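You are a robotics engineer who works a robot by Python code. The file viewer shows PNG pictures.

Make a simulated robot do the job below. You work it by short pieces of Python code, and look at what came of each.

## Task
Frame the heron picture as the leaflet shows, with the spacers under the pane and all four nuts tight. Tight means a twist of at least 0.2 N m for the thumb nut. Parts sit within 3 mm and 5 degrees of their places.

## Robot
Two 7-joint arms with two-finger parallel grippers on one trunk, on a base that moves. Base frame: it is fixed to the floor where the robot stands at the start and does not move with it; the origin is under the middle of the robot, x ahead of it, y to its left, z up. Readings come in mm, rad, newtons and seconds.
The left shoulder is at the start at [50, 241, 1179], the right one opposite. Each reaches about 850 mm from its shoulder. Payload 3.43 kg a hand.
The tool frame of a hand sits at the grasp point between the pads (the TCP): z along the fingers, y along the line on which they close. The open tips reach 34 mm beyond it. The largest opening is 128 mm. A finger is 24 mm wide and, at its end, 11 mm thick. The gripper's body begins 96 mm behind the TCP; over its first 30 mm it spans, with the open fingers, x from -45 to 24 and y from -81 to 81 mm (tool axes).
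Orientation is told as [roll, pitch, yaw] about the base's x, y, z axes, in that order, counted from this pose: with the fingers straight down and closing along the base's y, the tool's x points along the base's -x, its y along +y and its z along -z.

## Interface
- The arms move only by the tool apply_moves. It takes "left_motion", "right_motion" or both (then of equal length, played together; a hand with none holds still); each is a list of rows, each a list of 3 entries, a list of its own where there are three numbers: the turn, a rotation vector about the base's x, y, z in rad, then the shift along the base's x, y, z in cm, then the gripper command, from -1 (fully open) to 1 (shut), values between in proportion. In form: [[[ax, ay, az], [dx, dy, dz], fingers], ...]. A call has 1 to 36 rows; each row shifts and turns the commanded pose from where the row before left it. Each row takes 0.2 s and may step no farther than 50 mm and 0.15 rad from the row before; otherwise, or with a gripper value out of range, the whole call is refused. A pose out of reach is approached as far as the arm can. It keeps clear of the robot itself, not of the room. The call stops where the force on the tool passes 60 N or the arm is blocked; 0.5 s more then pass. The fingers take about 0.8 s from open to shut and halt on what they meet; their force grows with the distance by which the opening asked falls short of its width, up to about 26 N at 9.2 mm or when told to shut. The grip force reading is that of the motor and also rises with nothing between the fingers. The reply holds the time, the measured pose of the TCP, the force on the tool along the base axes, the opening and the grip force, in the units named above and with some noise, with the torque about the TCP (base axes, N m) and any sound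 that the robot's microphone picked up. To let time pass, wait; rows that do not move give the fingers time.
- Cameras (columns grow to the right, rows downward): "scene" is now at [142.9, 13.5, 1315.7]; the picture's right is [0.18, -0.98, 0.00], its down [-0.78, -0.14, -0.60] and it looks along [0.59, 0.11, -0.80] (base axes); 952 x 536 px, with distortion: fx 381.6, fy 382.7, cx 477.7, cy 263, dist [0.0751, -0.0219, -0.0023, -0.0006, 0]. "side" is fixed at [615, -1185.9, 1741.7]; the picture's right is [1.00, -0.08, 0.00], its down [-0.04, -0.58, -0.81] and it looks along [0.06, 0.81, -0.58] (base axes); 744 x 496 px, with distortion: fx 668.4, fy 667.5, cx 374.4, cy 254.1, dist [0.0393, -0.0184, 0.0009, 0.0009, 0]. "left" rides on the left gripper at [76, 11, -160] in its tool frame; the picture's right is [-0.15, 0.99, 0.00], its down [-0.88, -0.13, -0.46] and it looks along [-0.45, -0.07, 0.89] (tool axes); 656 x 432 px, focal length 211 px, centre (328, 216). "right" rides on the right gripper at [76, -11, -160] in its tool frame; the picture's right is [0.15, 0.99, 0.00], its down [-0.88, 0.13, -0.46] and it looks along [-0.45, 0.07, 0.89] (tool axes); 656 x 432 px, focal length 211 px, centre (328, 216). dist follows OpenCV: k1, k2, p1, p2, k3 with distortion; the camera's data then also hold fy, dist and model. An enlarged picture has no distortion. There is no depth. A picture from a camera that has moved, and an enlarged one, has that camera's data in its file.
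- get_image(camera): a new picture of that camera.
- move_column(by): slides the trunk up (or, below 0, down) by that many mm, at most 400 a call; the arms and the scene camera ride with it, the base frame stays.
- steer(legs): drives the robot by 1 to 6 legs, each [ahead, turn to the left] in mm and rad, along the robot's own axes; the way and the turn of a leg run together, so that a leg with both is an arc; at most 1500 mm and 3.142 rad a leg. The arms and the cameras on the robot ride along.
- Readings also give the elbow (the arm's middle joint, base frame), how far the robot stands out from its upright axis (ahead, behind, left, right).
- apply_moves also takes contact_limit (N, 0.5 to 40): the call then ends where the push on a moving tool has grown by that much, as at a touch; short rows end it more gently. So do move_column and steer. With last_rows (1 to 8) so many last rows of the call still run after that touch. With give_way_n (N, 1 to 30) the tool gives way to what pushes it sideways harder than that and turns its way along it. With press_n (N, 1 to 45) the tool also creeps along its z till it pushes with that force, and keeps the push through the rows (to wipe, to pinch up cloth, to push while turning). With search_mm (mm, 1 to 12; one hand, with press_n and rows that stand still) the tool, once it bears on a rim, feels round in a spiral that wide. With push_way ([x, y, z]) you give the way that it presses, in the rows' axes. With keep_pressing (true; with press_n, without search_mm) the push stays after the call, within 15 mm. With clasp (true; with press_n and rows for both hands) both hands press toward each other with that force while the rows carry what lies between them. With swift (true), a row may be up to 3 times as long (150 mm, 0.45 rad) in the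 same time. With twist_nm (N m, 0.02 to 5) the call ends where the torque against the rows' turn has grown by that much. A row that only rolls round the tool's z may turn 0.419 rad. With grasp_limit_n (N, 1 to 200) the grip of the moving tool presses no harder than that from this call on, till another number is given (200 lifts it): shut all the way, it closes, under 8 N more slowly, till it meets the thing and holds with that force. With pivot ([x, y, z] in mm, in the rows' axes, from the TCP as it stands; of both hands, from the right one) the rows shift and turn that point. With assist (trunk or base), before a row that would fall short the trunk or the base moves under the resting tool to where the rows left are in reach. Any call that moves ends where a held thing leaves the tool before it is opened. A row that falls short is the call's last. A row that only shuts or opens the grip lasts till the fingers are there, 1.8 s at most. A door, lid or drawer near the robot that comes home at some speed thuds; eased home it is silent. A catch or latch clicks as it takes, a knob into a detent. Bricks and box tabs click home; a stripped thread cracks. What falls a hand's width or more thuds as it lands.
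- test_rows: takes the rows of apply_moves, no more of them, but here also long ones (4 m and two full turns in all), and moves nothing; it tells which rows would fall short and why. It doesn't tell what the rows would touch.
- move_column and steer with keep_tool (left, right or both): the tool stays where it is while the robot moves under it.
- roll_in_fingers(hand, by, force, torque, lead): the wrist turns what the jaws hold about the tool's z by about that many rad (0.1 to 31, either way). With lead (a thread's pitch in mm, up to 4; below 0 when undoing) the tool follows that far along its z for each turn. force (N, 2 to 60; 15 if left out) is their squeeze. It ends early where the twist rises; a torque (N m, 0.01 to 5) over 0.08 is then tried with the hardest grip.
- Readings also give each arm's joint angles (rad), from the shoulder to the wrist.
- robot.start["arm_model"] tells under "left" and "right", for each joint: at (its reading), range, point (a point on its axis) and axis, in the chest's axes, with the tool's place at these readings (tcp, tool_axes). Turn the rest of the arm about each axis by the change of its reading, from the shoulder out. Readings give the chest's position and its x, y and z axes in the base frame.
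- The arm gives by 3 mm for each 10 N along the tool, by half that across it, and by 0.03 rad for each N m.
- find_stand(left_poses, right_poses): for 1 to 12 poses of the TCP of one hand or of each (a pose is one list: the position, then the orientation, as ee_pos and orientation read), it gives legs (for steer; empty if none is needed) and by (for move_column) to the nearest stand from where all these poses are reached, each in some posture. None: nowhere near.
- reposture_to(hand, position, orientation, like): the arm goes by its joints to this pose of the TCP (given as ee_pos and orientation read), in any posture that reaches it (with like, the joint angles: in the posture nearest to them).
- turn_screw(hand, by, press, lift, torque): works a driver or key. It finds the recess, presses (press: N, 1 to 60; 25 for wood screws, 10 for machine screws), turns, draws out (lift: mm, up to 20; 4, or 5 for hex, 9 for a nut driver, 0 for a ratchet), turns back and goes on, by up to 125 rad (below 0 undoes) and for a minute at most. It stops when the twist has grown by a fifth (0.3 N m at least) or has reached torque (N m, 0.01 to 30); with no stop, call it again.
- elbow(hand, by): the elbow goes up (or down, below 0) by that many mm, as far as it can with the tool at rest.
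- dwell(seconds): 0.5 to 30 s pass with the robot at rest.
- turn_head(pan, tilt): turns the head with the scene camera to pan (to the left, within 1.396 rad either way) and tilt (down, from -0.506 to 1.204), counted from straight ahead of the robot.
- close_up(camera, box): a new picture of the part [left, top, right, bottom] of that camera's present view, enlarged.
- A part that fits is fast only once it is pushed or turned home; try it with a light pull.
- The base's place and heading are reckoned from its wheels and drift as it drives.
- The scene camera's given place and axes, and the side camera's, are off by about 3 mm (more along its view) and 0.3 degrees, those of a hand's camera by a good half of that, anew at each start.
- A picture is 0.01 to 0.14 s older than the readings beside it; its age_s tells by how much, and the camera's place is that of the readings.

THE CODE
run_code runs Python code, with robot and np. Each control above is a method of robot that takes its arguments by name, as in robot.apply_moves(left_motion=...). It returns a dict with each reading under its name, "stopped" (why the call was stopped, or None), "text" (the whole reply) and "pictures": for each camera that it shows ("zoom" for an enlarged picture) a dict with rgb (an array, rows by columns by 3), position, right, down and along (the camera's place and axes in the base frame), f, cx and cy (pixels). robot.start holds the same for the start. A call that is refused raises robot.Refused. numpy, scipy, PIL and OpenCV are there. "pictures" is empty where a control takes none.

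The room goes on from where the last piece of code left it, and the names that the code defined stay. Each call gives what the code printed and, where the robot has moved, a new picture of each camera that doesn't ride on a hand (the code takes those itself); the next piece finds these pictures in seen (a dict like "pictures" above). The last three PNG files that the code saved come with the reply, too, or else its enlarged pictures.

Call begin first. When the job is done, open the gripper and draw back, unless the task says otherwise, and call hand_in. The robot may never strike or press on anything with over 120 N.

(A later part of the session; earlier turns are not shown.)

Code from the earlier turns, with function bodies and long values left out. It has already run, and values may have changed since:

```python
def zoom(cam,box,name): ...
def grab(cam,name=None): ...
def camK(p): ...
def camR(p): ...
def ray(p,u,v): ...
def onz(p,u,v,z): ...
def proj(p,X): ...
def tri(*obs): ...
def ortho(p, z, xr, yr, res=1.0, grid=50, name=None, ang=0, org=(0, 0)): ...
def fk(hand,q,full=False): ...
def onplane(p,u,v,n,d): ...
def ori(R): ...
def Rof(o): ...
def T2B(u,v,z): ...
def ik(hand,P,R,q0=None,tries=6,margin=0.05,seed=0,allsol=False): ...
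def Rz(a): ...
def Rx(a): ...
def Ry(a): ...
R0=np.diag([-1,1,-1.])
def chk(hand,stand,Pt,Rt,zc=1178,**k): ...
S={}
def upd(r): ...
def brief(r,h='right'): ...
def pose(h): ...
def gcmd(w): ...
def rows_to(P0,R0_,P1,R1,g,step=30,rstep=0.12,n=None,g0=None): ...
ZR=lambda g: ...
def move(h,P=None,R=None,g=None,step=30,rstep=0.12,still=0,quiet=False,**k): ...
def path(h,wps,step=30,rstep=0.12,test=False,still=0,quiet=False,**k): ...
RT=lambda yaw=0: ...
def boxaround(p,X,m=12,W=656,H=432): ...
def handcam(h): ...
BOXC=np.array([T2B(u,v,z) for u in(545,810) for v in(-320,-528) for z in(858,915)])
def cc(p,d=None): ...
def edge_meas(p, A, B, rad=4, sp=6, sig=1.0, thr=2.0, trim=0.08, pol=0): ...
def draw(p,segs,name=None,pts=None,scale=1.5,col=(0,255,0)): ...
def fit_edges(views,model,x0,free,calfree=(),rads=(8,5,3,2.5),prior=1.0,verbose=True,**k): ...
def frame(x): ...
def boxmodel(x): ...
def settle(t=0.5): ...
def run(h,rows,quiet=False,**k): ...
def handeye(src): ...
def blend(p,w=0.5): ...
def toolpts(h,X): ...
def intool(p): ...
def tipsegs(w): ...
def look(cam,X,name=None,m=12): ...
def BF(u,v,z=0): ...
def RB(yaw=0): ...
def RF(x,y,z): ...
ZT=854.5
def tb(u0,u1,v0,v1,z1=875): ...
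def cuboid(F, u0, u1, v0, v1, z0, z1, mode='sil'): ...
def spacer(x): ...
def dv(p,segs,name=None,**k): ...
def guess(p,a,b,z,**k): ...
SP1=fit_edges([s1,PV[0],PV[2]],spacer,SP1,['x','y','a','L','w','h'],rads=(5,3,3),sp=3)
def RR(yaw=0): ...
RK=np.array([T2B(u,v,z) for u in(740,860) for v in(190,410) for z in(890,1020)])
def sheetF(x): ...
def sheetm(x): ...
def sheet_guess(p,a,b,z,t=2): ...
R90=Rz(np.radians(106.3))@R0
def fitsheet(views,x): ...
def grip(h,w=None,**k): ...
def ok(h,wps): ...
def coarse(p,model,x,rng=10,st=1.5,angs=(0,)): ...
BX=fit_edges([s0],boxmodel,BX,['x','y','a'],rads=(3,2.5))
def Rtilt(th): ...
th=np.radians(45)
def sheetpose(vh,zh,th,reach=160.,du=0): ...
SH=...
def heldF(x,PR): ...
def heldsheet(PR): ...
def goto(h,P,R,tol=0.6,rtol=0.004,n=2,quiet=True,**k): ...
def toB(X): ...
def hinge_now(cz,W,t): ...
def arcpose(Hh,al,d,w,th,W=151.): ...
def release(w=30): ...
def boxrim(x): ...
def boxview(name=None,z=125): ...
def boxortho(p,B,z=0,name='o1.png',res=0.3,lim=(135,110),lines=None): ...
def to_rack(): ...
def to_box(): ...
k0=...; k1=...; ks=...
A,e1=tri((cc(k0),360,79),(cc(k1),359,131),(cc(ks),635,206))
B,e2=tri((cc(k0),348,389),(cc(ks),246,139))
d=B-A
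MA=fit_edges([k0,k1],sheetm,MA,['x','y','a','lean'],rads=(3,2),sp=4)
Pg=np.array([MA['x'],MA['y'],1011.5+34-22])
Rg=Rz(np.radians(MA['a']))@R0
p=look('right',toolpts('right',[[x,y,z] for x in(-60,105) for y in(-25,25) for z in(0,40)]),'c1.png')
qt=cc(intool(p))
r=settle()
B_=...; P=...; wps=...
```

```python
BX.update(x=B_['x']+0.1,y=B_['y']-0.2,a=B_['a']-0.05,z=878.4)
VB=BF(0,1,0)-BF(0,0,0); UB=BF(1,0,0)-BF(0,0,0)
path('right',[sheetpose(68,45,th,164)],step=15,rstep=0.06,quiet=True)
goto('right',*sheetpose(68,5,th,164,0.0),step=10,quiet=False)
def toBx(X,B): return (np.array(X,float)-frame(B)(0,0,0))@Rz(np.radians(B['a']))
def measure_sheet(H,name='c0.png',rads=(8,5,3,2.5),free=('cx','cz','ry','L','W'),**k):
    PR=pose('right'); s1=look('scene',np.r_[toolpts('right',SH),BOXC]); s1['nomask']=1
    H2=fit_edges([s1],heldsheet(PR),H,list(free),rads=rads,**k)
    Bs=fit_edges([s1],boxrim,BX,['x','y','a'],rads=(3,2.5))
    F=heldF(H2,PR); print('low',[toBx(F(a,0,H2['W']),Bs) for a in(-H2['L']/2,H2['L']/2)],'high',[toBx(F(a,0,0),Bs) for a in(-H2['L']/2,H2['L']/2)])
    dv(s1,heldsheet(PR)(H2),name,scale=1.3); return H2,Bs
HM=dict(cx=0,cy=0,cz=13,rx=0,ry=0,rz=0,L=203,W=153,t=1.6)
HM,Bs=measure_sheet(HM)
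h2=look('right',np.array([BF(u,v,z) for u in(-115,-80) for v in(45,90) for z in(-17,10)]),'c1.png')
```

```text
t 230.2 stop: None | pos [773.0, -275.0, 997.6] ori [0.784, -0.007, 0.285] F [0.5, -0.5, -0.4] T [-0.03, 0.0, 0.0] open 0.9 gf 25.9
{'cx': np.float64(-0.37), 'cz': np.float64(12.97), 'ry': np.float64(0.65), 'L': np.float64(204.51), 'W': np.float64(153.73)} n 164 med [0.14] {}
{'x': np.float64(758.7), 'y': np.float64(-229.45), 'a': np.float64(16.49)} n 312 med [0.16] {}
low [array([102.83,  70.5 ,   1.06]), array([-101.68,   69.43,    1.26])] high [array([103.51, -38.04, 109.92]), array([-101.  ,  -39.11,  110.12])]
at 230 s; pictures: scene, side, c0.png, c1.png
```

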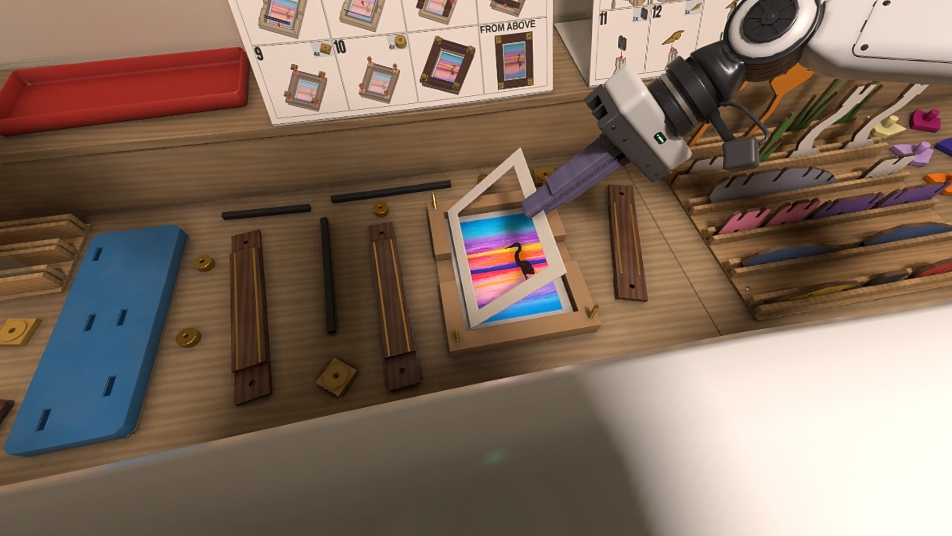

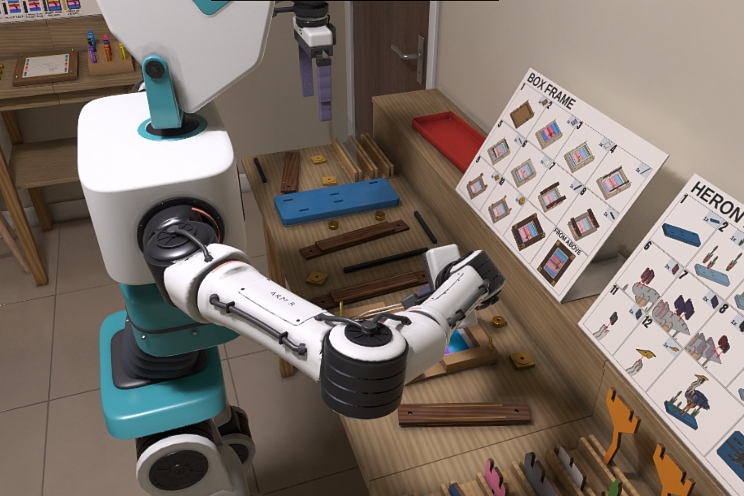

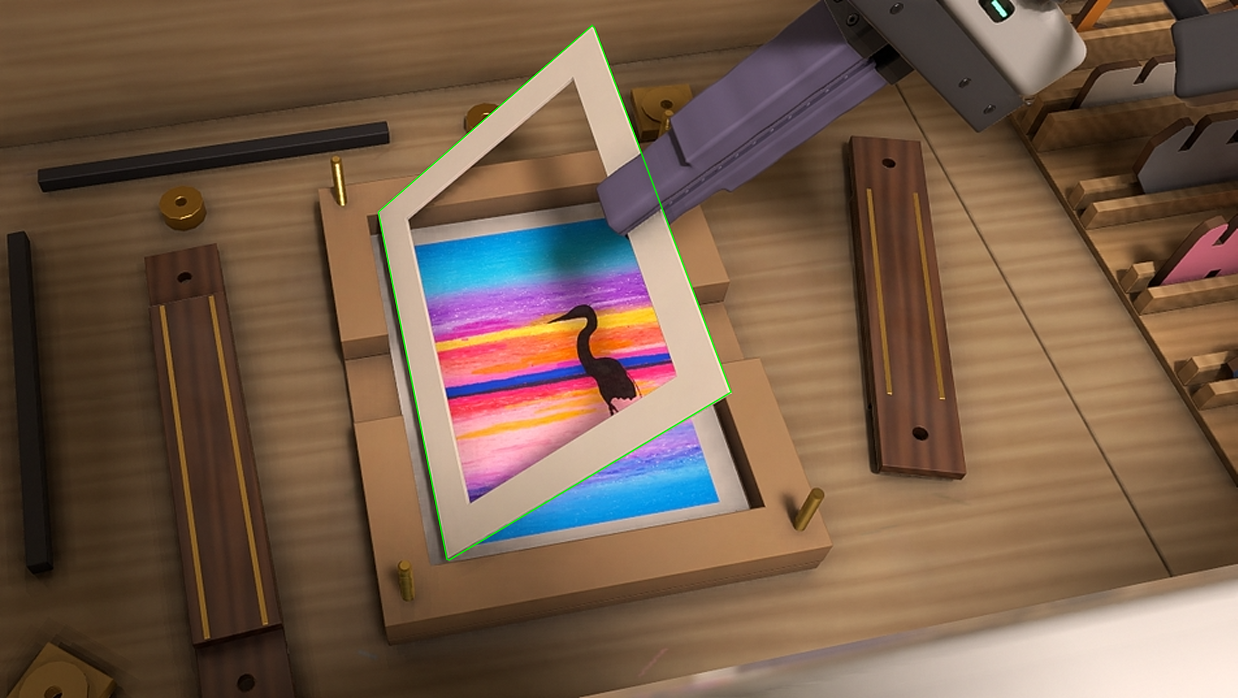

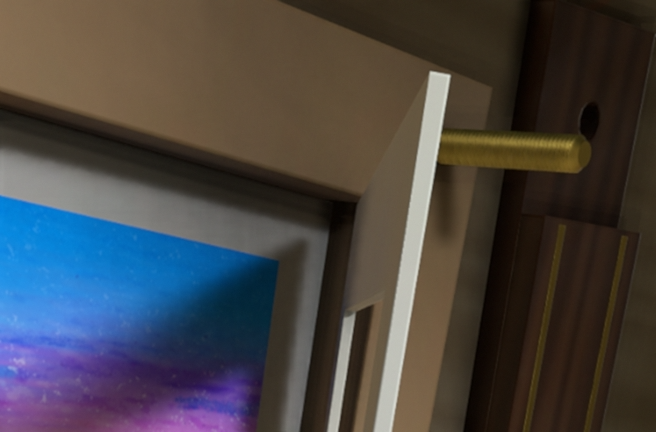

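```python
P,R=pose('right')
r=move('right',P+[0,0,-11]+VB*3,R,step=1.5,contact_limit=2.0)
if not r['stopped']:
    P,R=pose('right')
    r=move('right',P+[0,0,-11],R,step=0.7,contact_limit=2.0); r=settle(); print(r['right_mean force'],r['right_wrist_torque'])
P,R=pose('right'); print(toB(P+R[:,2]*164))
HM,Bs=measure_sheet(HM,rads=(4,2.5),free=('cx','cz','ry'))
h2=look('right',np.array([BF(u,v,z) for u in(-115,-80) for v in(45,90) for z in(-17,10)]),'c1.png')
```

```text
t 232.1 stop: None | pos [773.1, -273.2, 988.2] ori [0.784, -0.007, 0.285] F [-0.6, 0.3, 0.0] T [-0.02, 0.04, 0.03] open 0.9 gf 26.3
  >> ["stopped in row 10 (right hand): the force on the tool changed by as much as was asked; the commanded pose now lies on the row's line, as far along as the tool got"]
t 234.6 stop: stopped in row 10 (right hand): the force on the tool changed by as much as was asked; the commanded pose now lies on the row's line, as far along as the tool got | pos [771.2, -273.5, 982.2] ori [0.79, -0.006, 0.284] F [0.4, 0.2, 0.5] T [0.05, 0.15, 0.02] open 0.9 gf 26.1
[0.66, -0.27, 1.21] [0.01, 0.07, 0.06]
[  2.78  71.   -10.76]
{'cx': np.float64(0.97), 'cz': np.float64(15.27), 'ry': np.float64(0.4)} n 149 med [0.24] {}
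{'x': np.float64(758.72), 'y': np.float64(-229.42), 'a': np.float64(16.48)} n 323 med [0.17] {}
low [array([103.24,  74.56, -14.29]), array([-101.27,   73.89,  -14.3 ])] high [array([103.59, -34.42,  94.13]), array([-100.92,  -35.09,   94.12])]
at 235 s; pictures: scene, side, c0.png, c1.png
```

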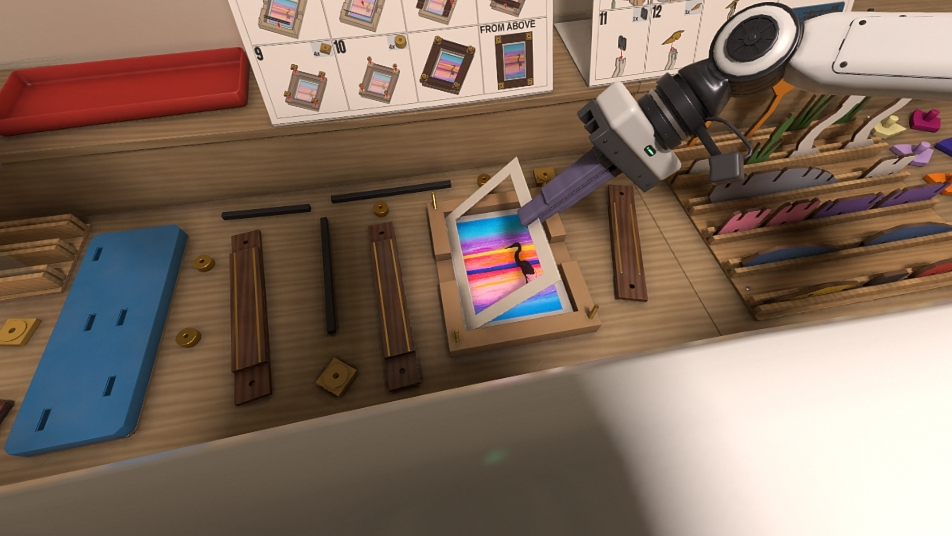

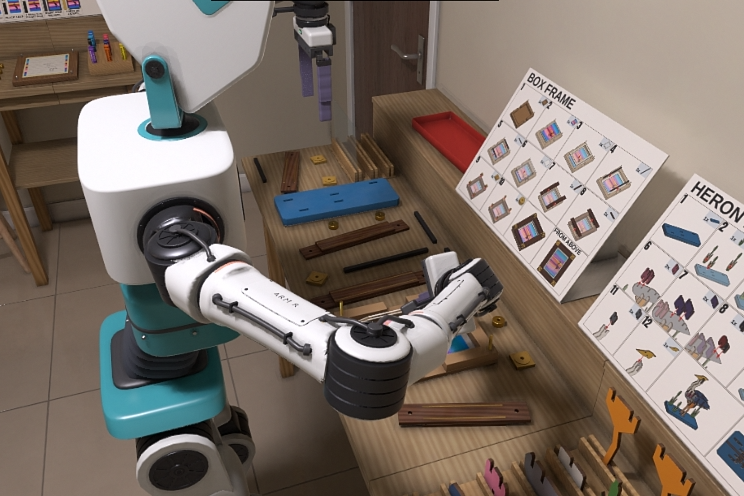

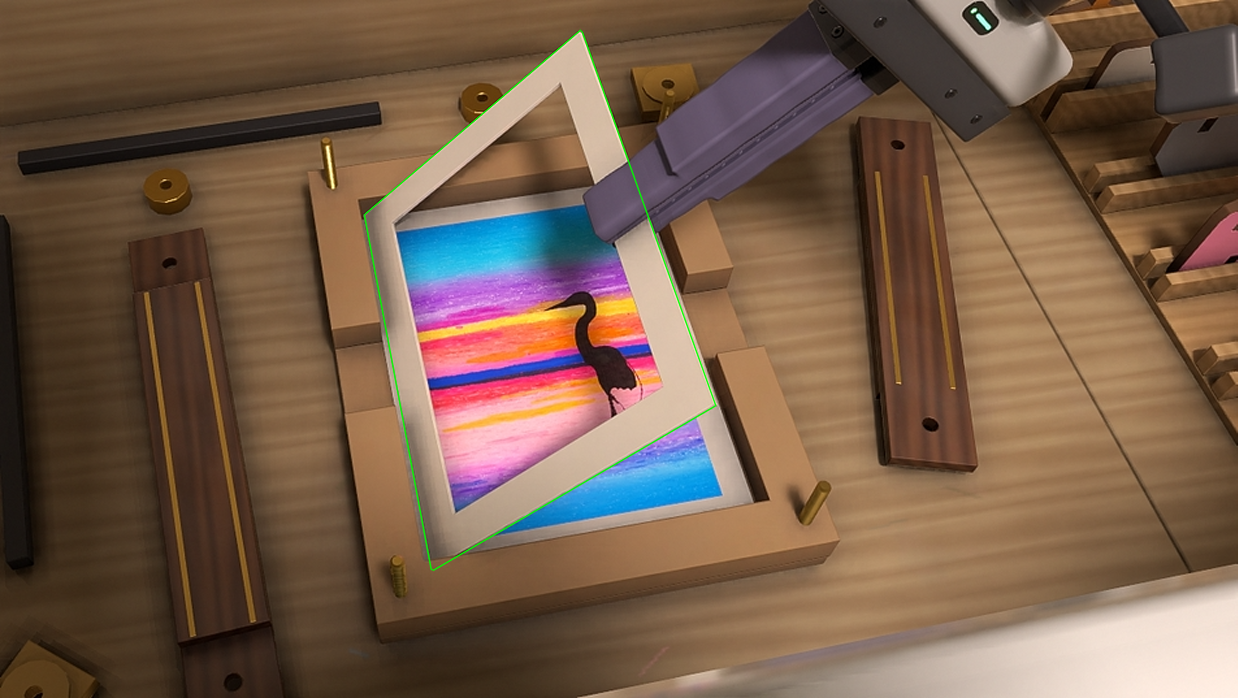

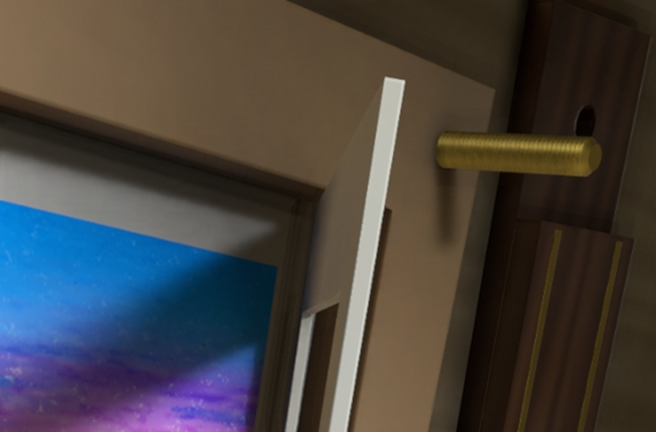

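```python
P,R=pose('right')
r=move('right',P+[0,0,0.8]-UB*0.7,R,quiet=True); settle(); P,R=pose('right')
r=move('right',P+VB*4,R,step=0.5,contact_limit=1.5); r=settle(); print(r['right_mean force'])
P,R=pose('right'); move('right',P+[0,0,-1.2],R,step=0.6,contact_limit=1.5,quiet=True); settle()
HM,Bs=measure_sheet(HM,rads=(4,2.5),free=('cx','cz','ry'))
Hh=hinge_now(13,152,1.6); print(Hh); Hh[0]=toB(pose('right')[0])[0]
r=release(30); brief(r)
wps=[arcpose(Hh,np.radians(a),d,30,th,152) for a,d in zip(np.linspace(39,16,9),np.linspace(21,18,9))]
print(wps[0][0]-pose('right')[0])
r=path('right',wps,step=4); settle()
s1=look('scene',np.r_[toolpts('right',[[0,0,0],[0,0,-50]]),BOXC],'c0.png')
h2=look('right',toolpts('right',[[x,y,z] for x in(-30,105) for y in(-40,40) for z in(0,40)]),'c1.png')
```

```text
>> ["stopped in row 8 (right hand): the force on the tool changed by as much as was asked; the commanded pose now lies on the row's line, as far along as the tool got"]
t 238.2 stop: stopped in row 8 (right hand): the force on the tool changed by as much as was asked; the commanded pose now lies on the row's line, as far along as the tool got | pos [770.7, -270.1, 983.0] ori [0.786, -0.008, 0.286] F [0.0, -0.3, 0.4] T [-0.02, -0.02, -0.02] open 0.9 gf 25.5
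[-0.25, -0.27, 0.1]
  >> ["stopped in row 2 (right hand): the force on the tool changed by as much as was asked; the commanded pose now lies on the row's line, as far along as the tool got"]
t 239.7 stop: stopped in row 2 (right hand): the force on the tool changed by as much as was asked; the commanded pose now lies on the row's line, as far along as the tool got | pos [770.7, -270.2, 982.7] ori [0.786, -0.008, 0.286] F [-0.2, -0.2, -0.7] T [0.0, 0.01, -0.04] open 0.9 gf 25.9
{'cx': np.float64(-1.17), 'cz': np.float64(14.1), 'ry': np.float64(0.51)} n 167 med [0.15] {}
{'x': np.float64(758.7), 'y': np.float64(-229.4), 'a': np.float64(16.47)} n 331 med [0.25] {}
low [array([103.08,  76.6 , -14.12]), array([-101.43,   75.62,  -14.47])] high [array([103.42, -32.16,  94.52]), array([-101.09,  -33.14,   94.17])]
[  0.79  73.9  -12.86]
t 242.6 stop: None | pos [770.8, -270.3, 982.7] ori [0.786, -0.008, 0.286] F [0.5, -0.1, 0.1] T [0.0, -0.01, -0.01] open 29.8 gf 0.0
[ 0.05 -0.51 -1.71]
t 246.4 stop: None | pos [779.5, -299.1, 929.8] ori [0.79, 0.001, 0.295] F [-0.4, 0.5, 0.1] T [-0.01, 0.04, -0.01] open 29.8 gf 0.1
at 247 s; pictures: scene, side, c0.png, c1.png
```

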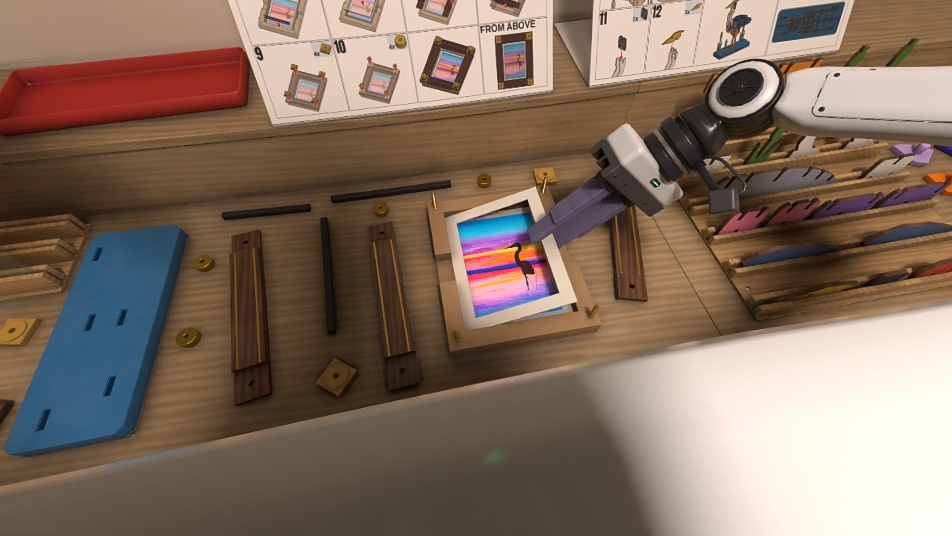

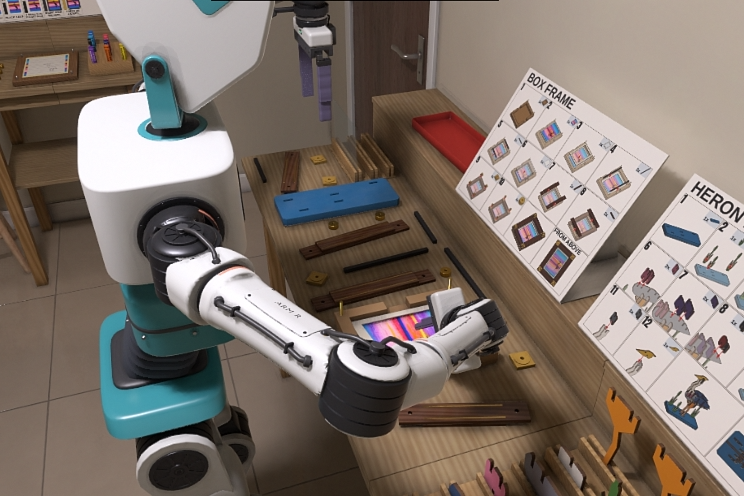

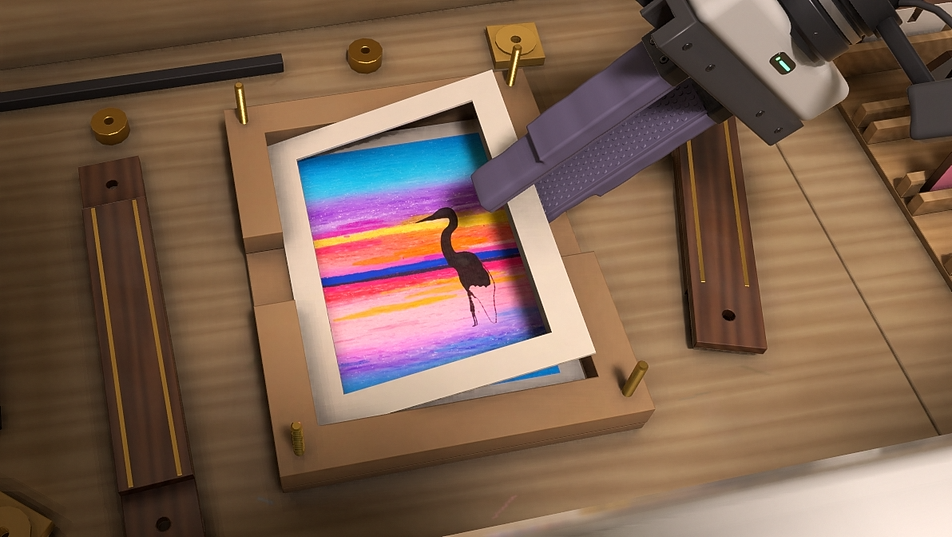

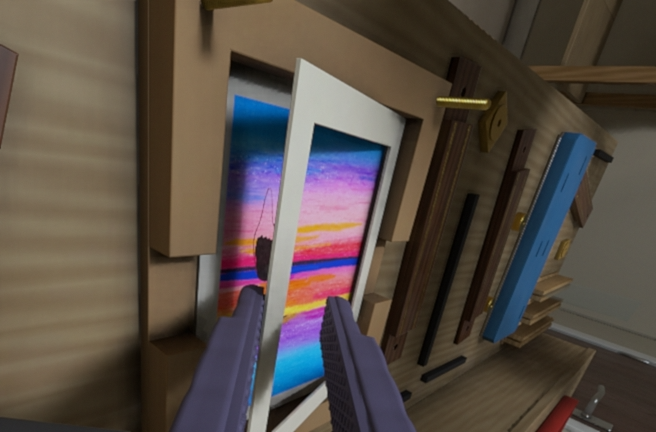

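```python
wps=[arcpose(Hh,np.radians(a),d,30,th,152) for a,d in zip(np.linspace(14,6.8,5),np.linspace(17,14,5))]
r=path('right',wps,step=2.5,contact_limit=2.5); settle()
P,R=pose('right'); print(toB(P+R@[0,-15,34]),toB(P+R@[0,-26,34]))
h2=look('right',toolpts('right',[[x,y,z] for x in(-30,105) for y in(-40,40) for z in(0,40)]),'c1.png')
r=move('right',P-VB*15,R,step=0.8); settle()
s1=look('scene',np.r_[toolpts('right',[[0,0,0],[0,0,-50]]),BOXC],'c0.png')
```

```text
t 249.5 stop: None | pos [782.0, -307.7, 908.2] ori [0.788, 0.002, 0.286] F [-1.1, 0.6, -0.3] T [0.01, -0.03, 0.02] open 29.8 gf 0.0
[ -0.28 -67.77  -4.91] [ -0.3  -75.53 -12.71]
t 254.1 stop: None | pos [784.9, -322.6, 907.1] ori [0.788, 0.003, 0.288] F [0.1, -0.7, -0.3] T [-0.01, -0.01, -0.04] open 29.7 gf 0.1
at 255 s; pictures: scene, side, c1.png, c0.png
```

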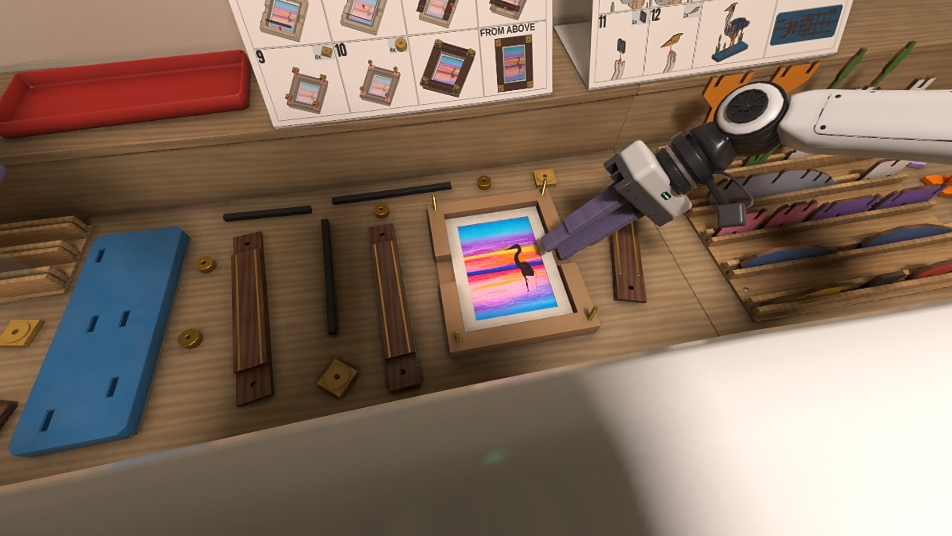

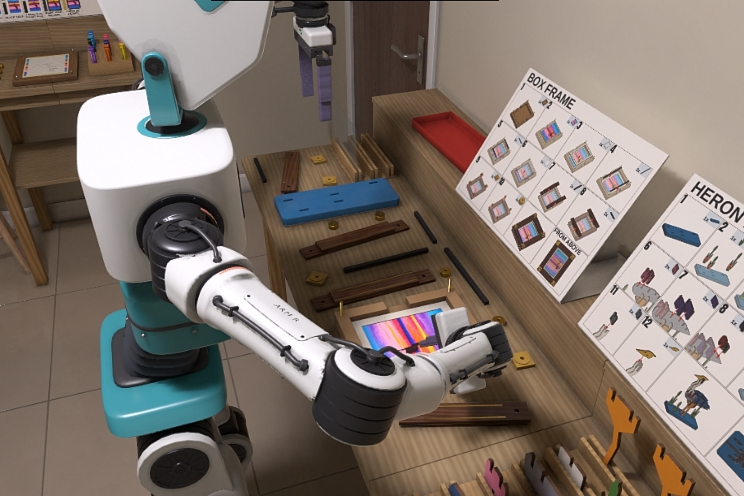

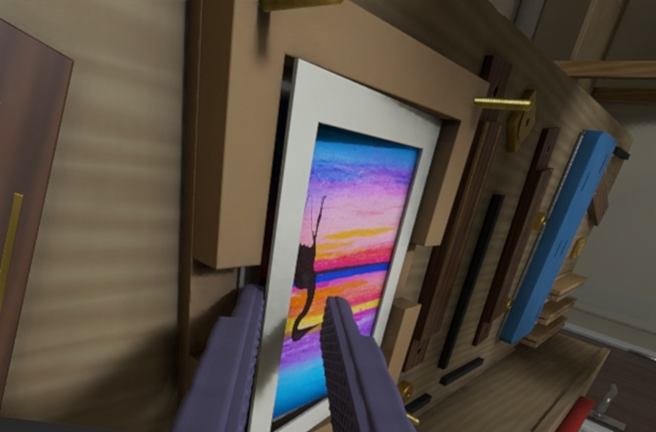

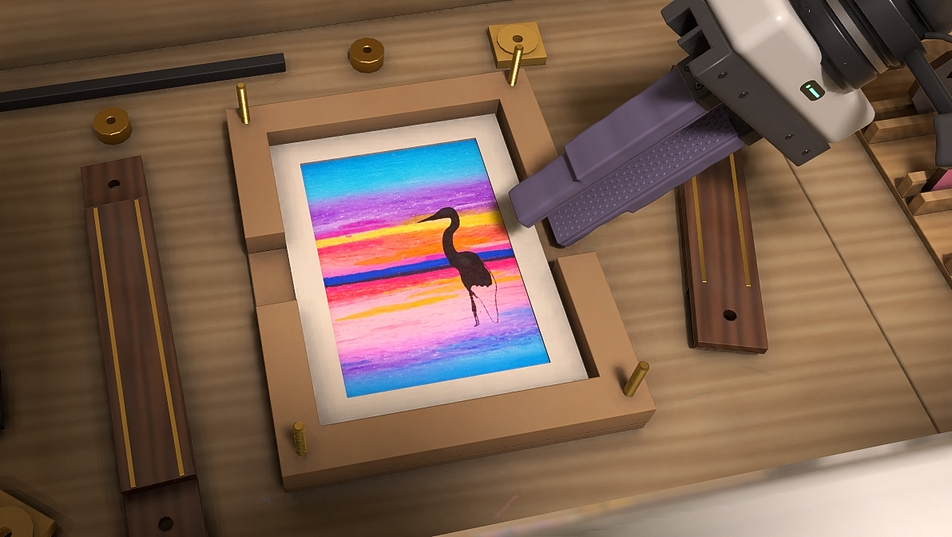

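```python
P,R=pose('right')
move('right',P-VB*10+[0,0,70],R,step=8,quiet=True)
move('right',BF(0,-40,140),RB(0),quiet=True)
r=upd(robot.move_column(by=-50)); print(r['chest position'])
B0=dict(x=754.42,y=-238.87,a=15.55)   # box pose in the frame in which the spacers were first measured
def carry(x,Bold=B0):
    da=np.radians(BX['a']-Bold['a']); p=Rz(da)@np.array([x['x']-Bold['x'],x['y']-Bold['y'],0]); y=dict(x)
    y.update(x=BX['x']+p[0],y=BX['y']+p[1],a=x['a']+BX['a']-Bold['a']); return y
s_=dict(carry(SP1)); s_.update(x=s_['x']-2,y=s_['y']-2,L=201,w=10,h=10)
def gpose(x,h,tilt=0,yaw=0): return np.array([x['x'],x['y'],ZT+34+h]),Rz(np.radians(x['a'])+yaw)@R0
P,R=gpose(s_,1.5)
print(ok('right',[(P+[0,0,70],R),(P,R)]))
goto('right',P+[0,0,70],R,g=gcmd(40),n=0); print(S['right_joint angles'])
def corners(x,hl,hw,h): F=frame(x); return np.array([F(a,b,c) for a in(-hl,hl) for b in(-hw,hw) for c in(0,h)])
hp=look('right',corners(s_,110,15,10))
s_=coarse(hp,spacer,s_,rng=6,st=1); s_=fit_edges([hp],spacer,s_,['x','y','a'],rads=(4,2.5),sp=3)
dv(hp,spacer(s_),'c0.png');
```

```text
[313.1, -241.7, 1172.7]
right hand would fall short: row 1, 2 (row 1: the arm would meet the robot's body; short by 10.0 mm and 0.0 rad; no clear posture reaches the last pose from here; it does with the base 100.0 mm ahead and 0.0 to the left; it does with the tool turned by [0.244, 0.087, 0.0] rad about the base axes; with assist the robot looks for a place from which the rows are in reach)
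False
  >> ["right hand out of reach, approached as far as the arm can: row 11 (row 11: the arm would meet the robot's body; short by 9.0 mm and 0.0 rad)"]
[1.787, -0.304, -1.847, 0.915, 1.946, -1.438, 1.098]
{'x': np.float64(723.85), 'y': np.float64(35.19), 'a': np.float64(20.62)} n 98 med [0.12] {}
at 263 s; pictures: scene, side, c0.png
```

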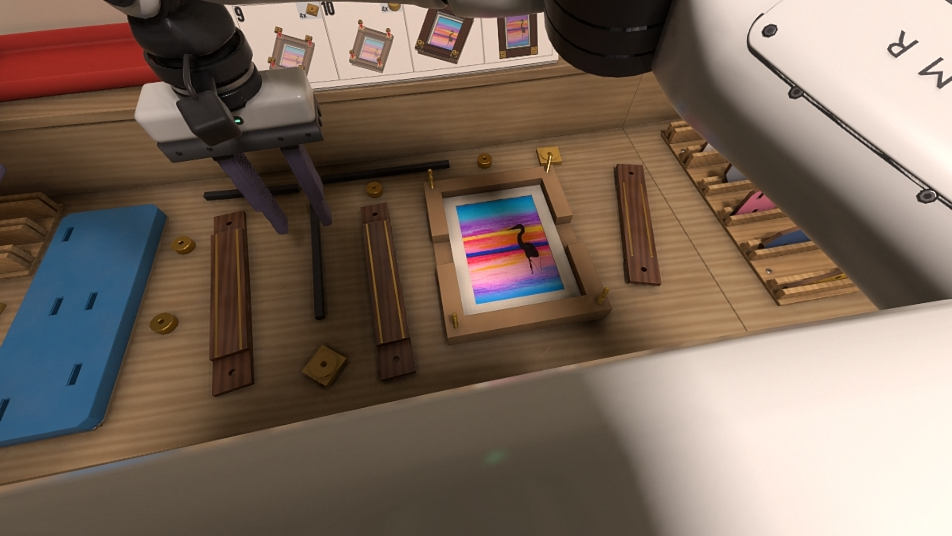

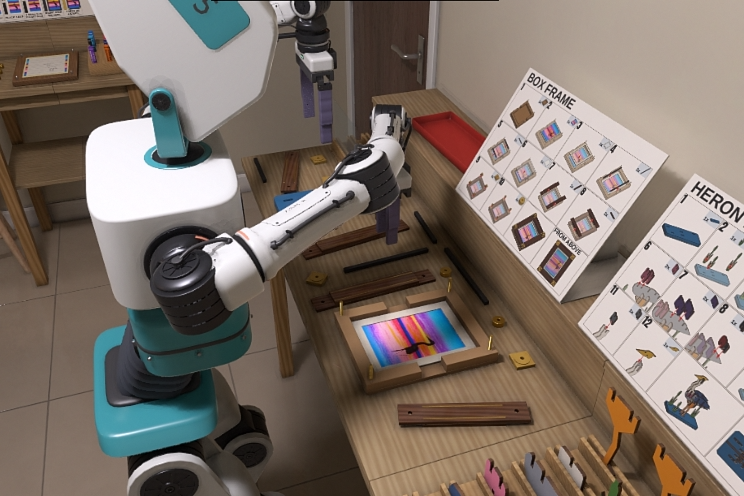

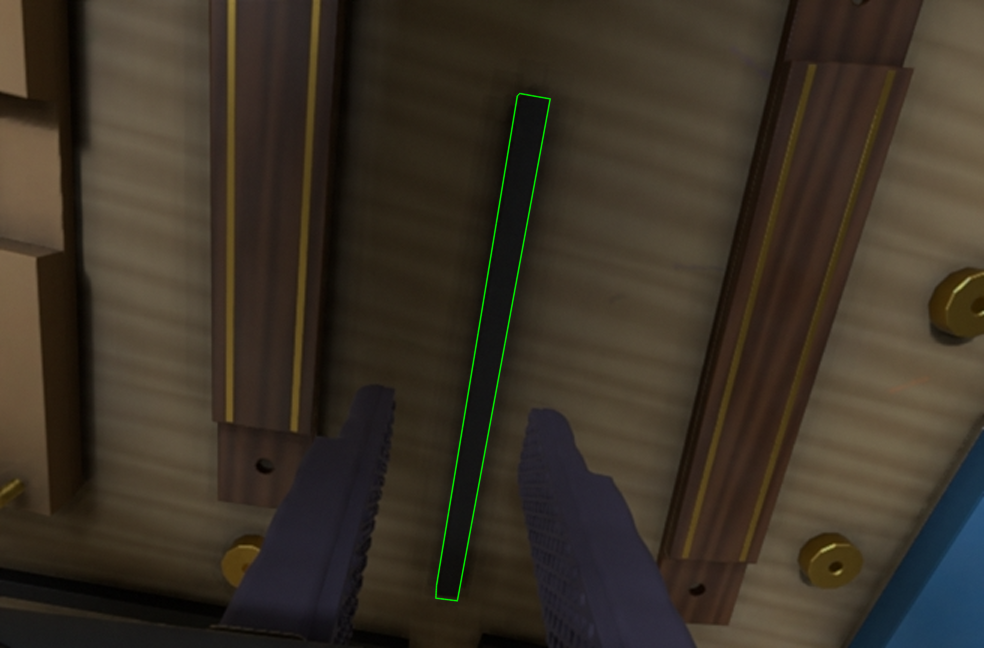

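```python
def reloc(name=None,rng=12,model=None,angs=(-1,-0.5,0,0.5,1)):
    model=model or boxrim
    s0=look('scene',np.array([BF(u,v,z) for u in(-130,130) for v in(-105,105) for z in(-20,35)]),m=20)
    B_=coarse(s0,model,BX,rng=rng,angs=angs); B_=fit_edges([s0],model,B_,['x','y','a'],rads=(3,2.5))
    if name: dv(s0,model(B_),name,scale=1)
    return B_
def setbox(B_):
    global VB,UB
    BX.update(x=B_['x'],y=B_['y'],a=B_['a']); VB=BF(0,1,0)-BF(0,0,0); UB=BF(1,0,0)-BF(0,0,0)
Bprev=dict(BX)
move('right',BF(0,40,150),RB(0),quiet=True)
r=upd(robot.steer(legs=[[0,0.27]])); print(r['stopped'],r['robot x, y, heading'])
upd(robot.turn_head(pan=-0.4,tilt=1.0)); settle()
s_=carry(s_,Bprev)
P,R=gpose(s_,1.5)
wps=[(P+[0,0,60],R),(P,R),(P+[0,0,80],R),(BF(0,72,80),RB(0)),(BF(0,72,22),RB(0)),(BF(0,-72,22),RB(0))]
if ok('right',wps):
    goto('right',P+[0,0,60],R,g=gcmd(30),n=0); print(S['right_joint angles'])
    hp=look('right',corners(s_,110,15,10))
    s_=coarse(hp,spacer,s_,rng=8,st=1); s_=fit_edges([hp],spacer,s_,['x','y','a'],rads=(4,2.5),sp=3)
    dv(hp,spacer(s_),'c0.png')
    setbox(reloc('c1.png'))
```

```text
None [316.8, -242.5, 0.563]
[1.819, 0.077, -1.892, 1.279, 1.901, -1.361, 1.333]
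{'x': np.float64(732.98), 'y': np.float64(25.96), 'a': np.float64(20.59)} n 57 med [0.31] {}
{'x': np.float64(758.94), 'y': np.float64(-228.25), 'a': np.float64(16.64)} n 324 med [0.16] {}
at 270 s; pictures: scene, side, c0.png, c1.png
```

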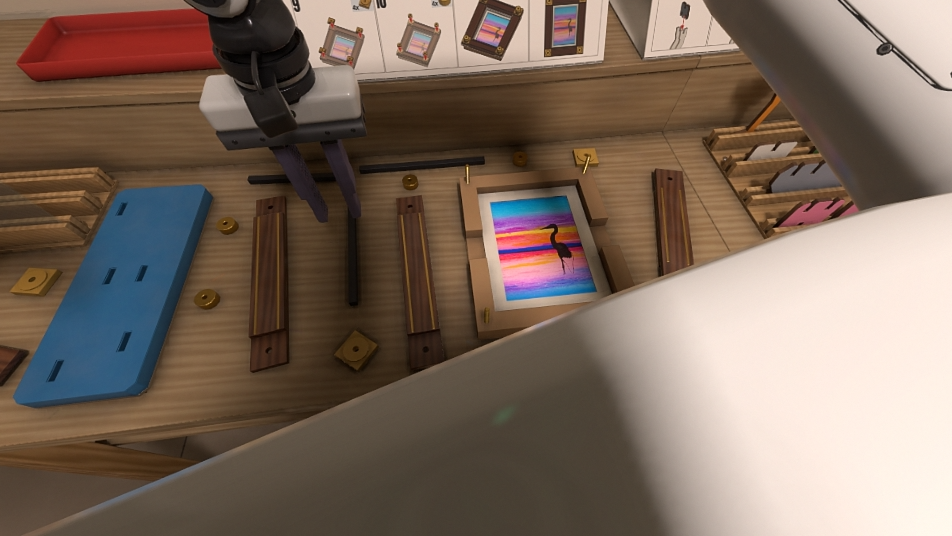

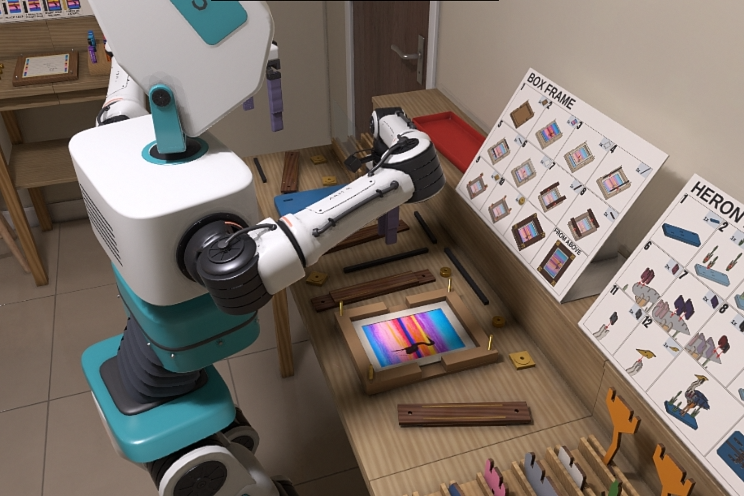

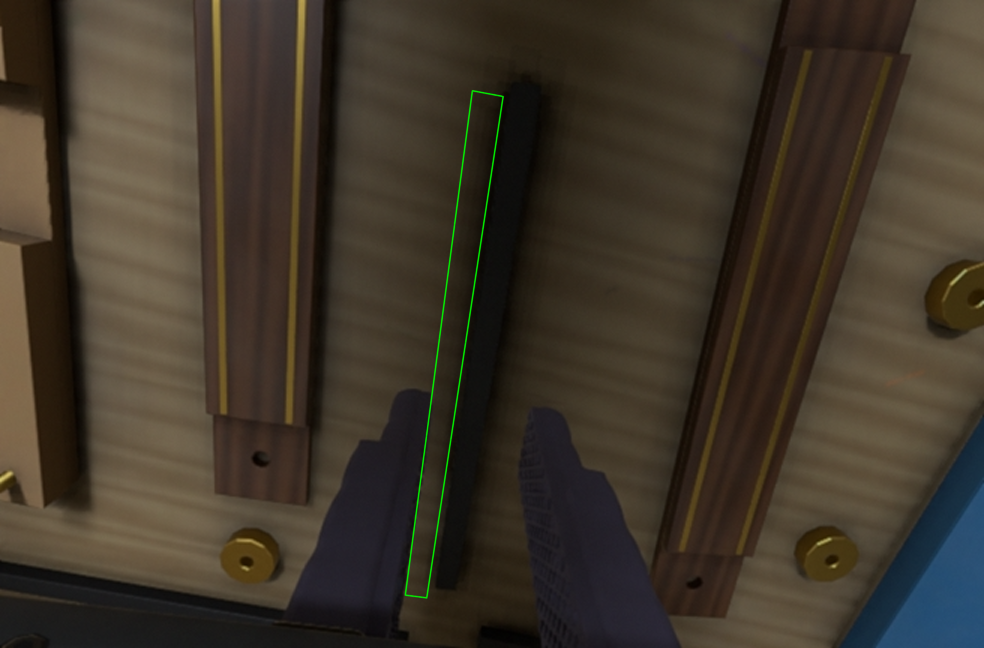

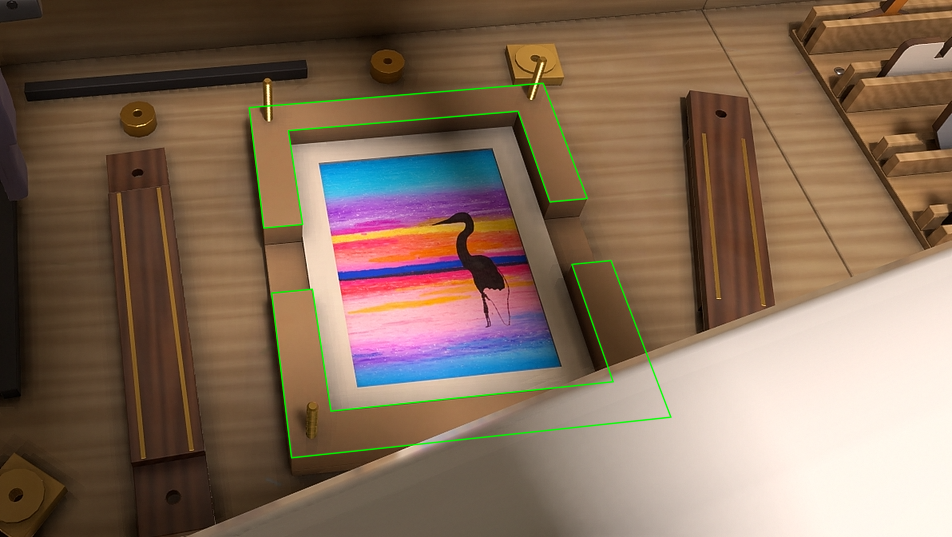

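```python
def bright(p,gam=0.55):
    q={k:v for k,v in p.items() if k not in('sm','gm','gx','gy')}; q['rgb']=(255*(p['rgb']/255.)**gam).astype(np.uint8); return q
hp2=bright(hp); hp2['nomask']=0
s_.update(x=723.8,y=36.3,a=20.7)
s_=fit_edges([hp2],spacer,s_,['x','y','a'],rads=(5,3,2.5),sp=3,thr=1.0)
dv(hp2,spacer(s_),'c0.png');
```

```text
{'x': np.float64(723.33), 'y': np.float64(34.82), 'a': np.float64(21.73)} n 102 med [0.71] {}
at 270 s; pictures: c0.png
```

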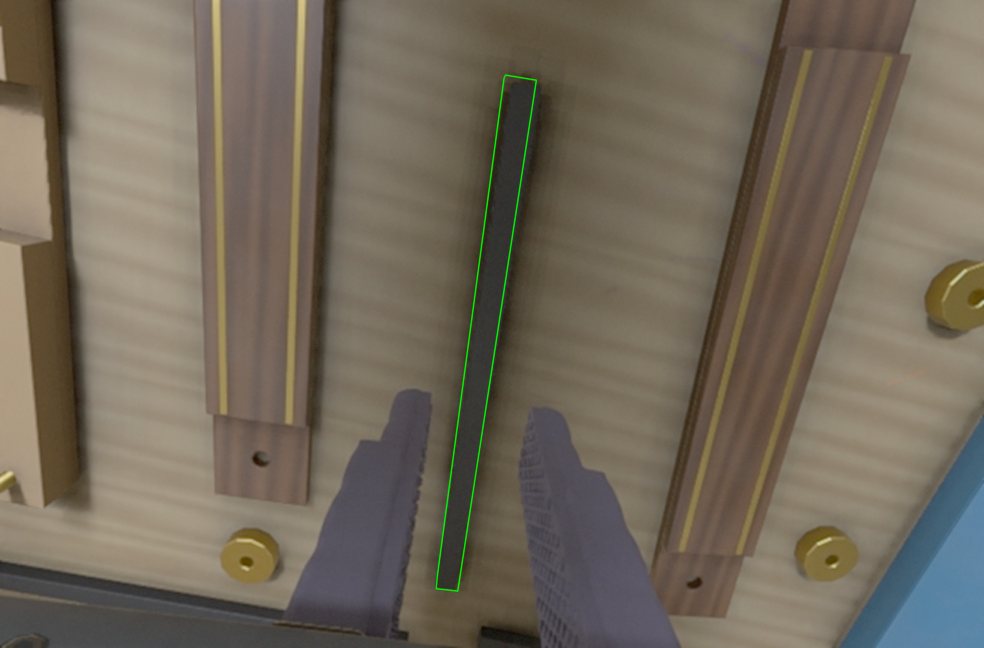

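```python
s_.update(x=723.7,y=35.7,a=20.8)
P,R=gpose(s_,8)
goto('right',P,R,n=1,step=10)
r=move('right',P-[0,0,12],R,step=1,contact_limit=2.5); r=settle(); print(r['right_ee_pos'],r['right_ee_pos'][2]-34)
P,R=pose('right'); move('right',P+[0,0,1.5],R,quiet=True); settle()
grip('right'); r=settle(); print(r['right_mean force'],r['right_opening'],r['right_ee_pos'])
P,R=pose('right'); move('right',P+[0,0,75],R,step=10)
goto('right',BF(0,70,34+45),RB(0),n=1,quiet=False)
hp=look('right',toolpts('right',[[x,y,z] for x in(-105,105) for y in(-30,30) for z in(22,34)]),'c0.png')
s1=look('scene',np.r_[toolpts('right',[[x,0,28] for x in(-105,105)]),BOXC],'c1.png')
```

```text
>> ["stopped in row 7 (right hand): the force on the tool changed by as much as was asked; the commanded pose now lies on the row's line, as far along as the tool got"]
t 274.8 stop: stopped in row 7 (right hand): the force on the tool changed by as much as was asked; the commanded pose now lies on the row's line, as far along as the tool got | pos [723.7, 36.4, 894.0] ori [-0.005, 0.0, 0.362] F [0.2, 0.6, 0.7] T [0.02, 0.01, 0.01] open 29.8 gf 0.1
[723.8, 36.4, 894.0] 860.0
t 277.1 stop: None | pos [724.9, 35.3, 896.6] ori [-0.005, 0.0, 0.362] F [-0.2, 0.6, -0.8] T [-0.02, 0.02, 0.0] open 0.0 gf 20.3
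[0.23, 0.15, 0.15] 0.0 [724.9, 35.3, 896.6]
t 279.7 stop: None | pos [724.7, 35.3, 970.1] ori [-0.005, 0.0, 0.362] F [0.8, -0.9, 0.8] T [0.02, 0.01, 0.04] open 0.0 gf 20.0
t 283.0 stop: None | pos [738.7, -161.2, 956.8] ori [0.003, -0.002, 0.289] F [0.4, 0.6, 0.0] T [0.01, 0.02, -0.05] open 0.0 gf 20.6
at 283 s; pictures: scene, side, c0.png, c1.png
```

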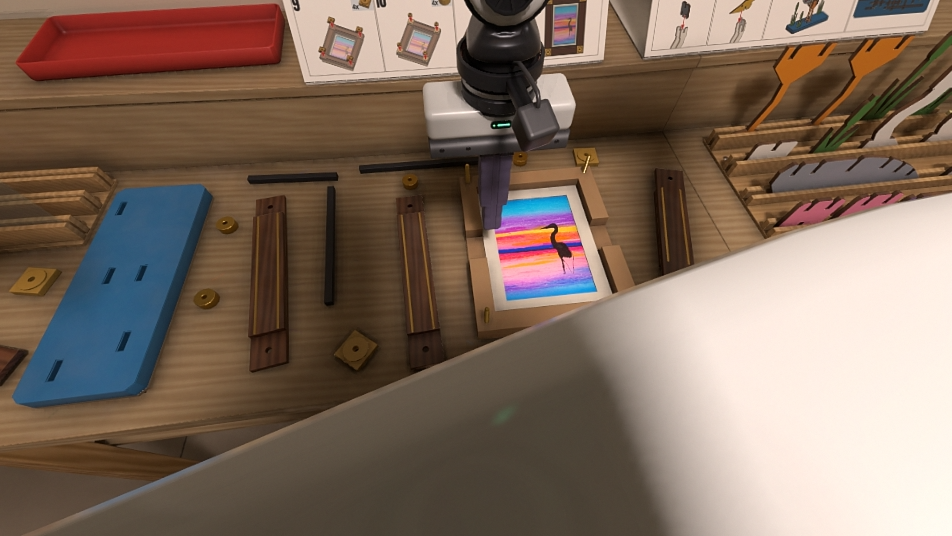

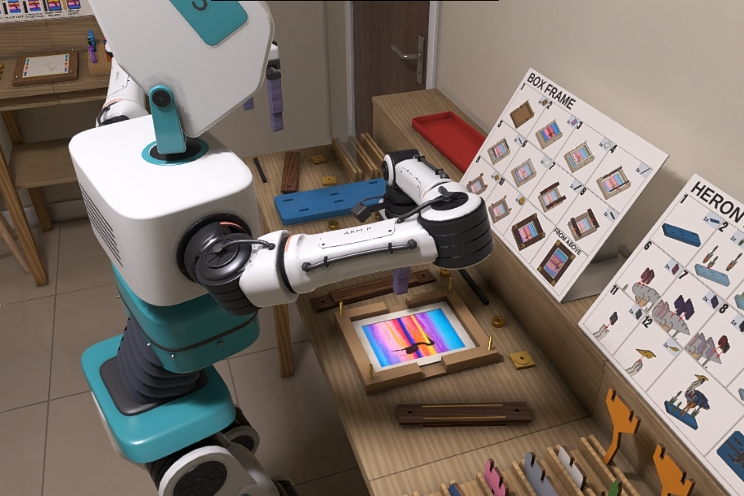

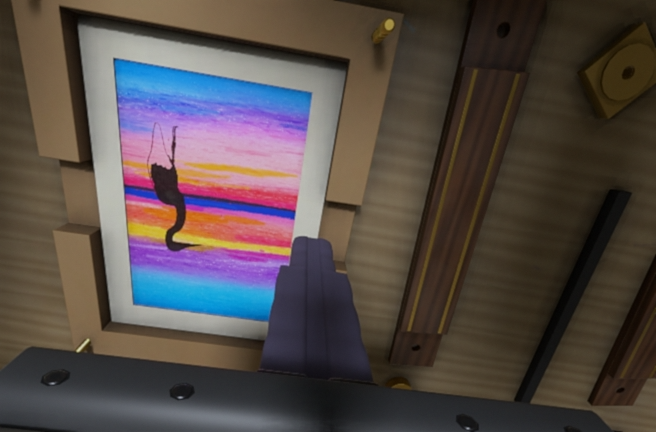

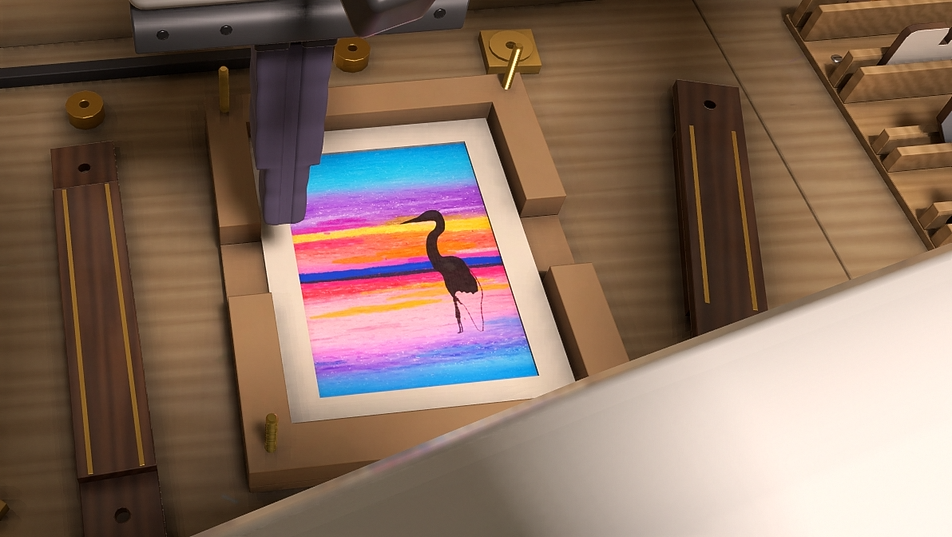

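```python
Pt=np.array([735.,5,ZT+34+20]); R=RB(0)
path('right',[(Pt+[0,0,50],R),(Pt,R)],step=20,quiet=True); settle()
hp=look('right',toolpts('right',[[x,y,z] for x in(-105,105) for y in(-50,70) for z in(34,54)]),'c0.png')
for k in range(3):
    P,_=pose('right')
    r=move('right',np.r_[P[:2],ZT+34-9],R,step=1,contact_limit=3,quiet=True); r=settle(); print(r['right_ee_pos'],r['right_ee_pos'][2]-34,r['right_mean force'])
    if r['right_ee_pos'][2]-34<856 and k>0: break
hp=look('right',toolpts('right',[[x,y,z] for x in(-40,40) for y in(-50,70) for z in(20,40)]),'c1.png')
P,_=pose('right'); move('right',P+[0,0,60],R,quiet=True);
```

```text
>> ["stopped in row 28 (right hand): the force on the tool changed by as much as was asked; the commanded pose now lies on the row's line, as far along as the tool got"]
t 292.5 stop: stopped in row 28 (right hand): the force on the tool changed by as much as was asked; the commanded pose now lies on the row's line, as far along as the tool got | pos [734.5, 4.1, 883.0] ori [-0.003, -0.002, 0.296] F [0.1, 0.0, -0.3] T [0.01, -0.04, -0.01] open 0.0 gf 20.8
[734.5, 4.1, 883.1] 849.1 [0.19, 0.05, -0.13]
  >> ["stopped in row 3 (right hand): the force on the tool changed by as much as was asked; the commanded pose now lies on the row's line, as far along as the tool got"]
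t 294.2 stop: stopped in row 3 (right hand): the force on the tool changed by as much as was asked; the commanded pose now lies on the row's line, as far along as the tool got | pos [734.5, 3.8, 883.0] ori [0.001, -0.001, 0.292] F [-0.5, -1.1, 0.6] T [-0.01, -0.04, 0.01] open 0.0 gf 20.7
[734.5, 3.9, 883.0] 849.0 [0.16, -0.44, 0.02]
at 295 s; pictures: scene, side, c0.png, c1.png
```

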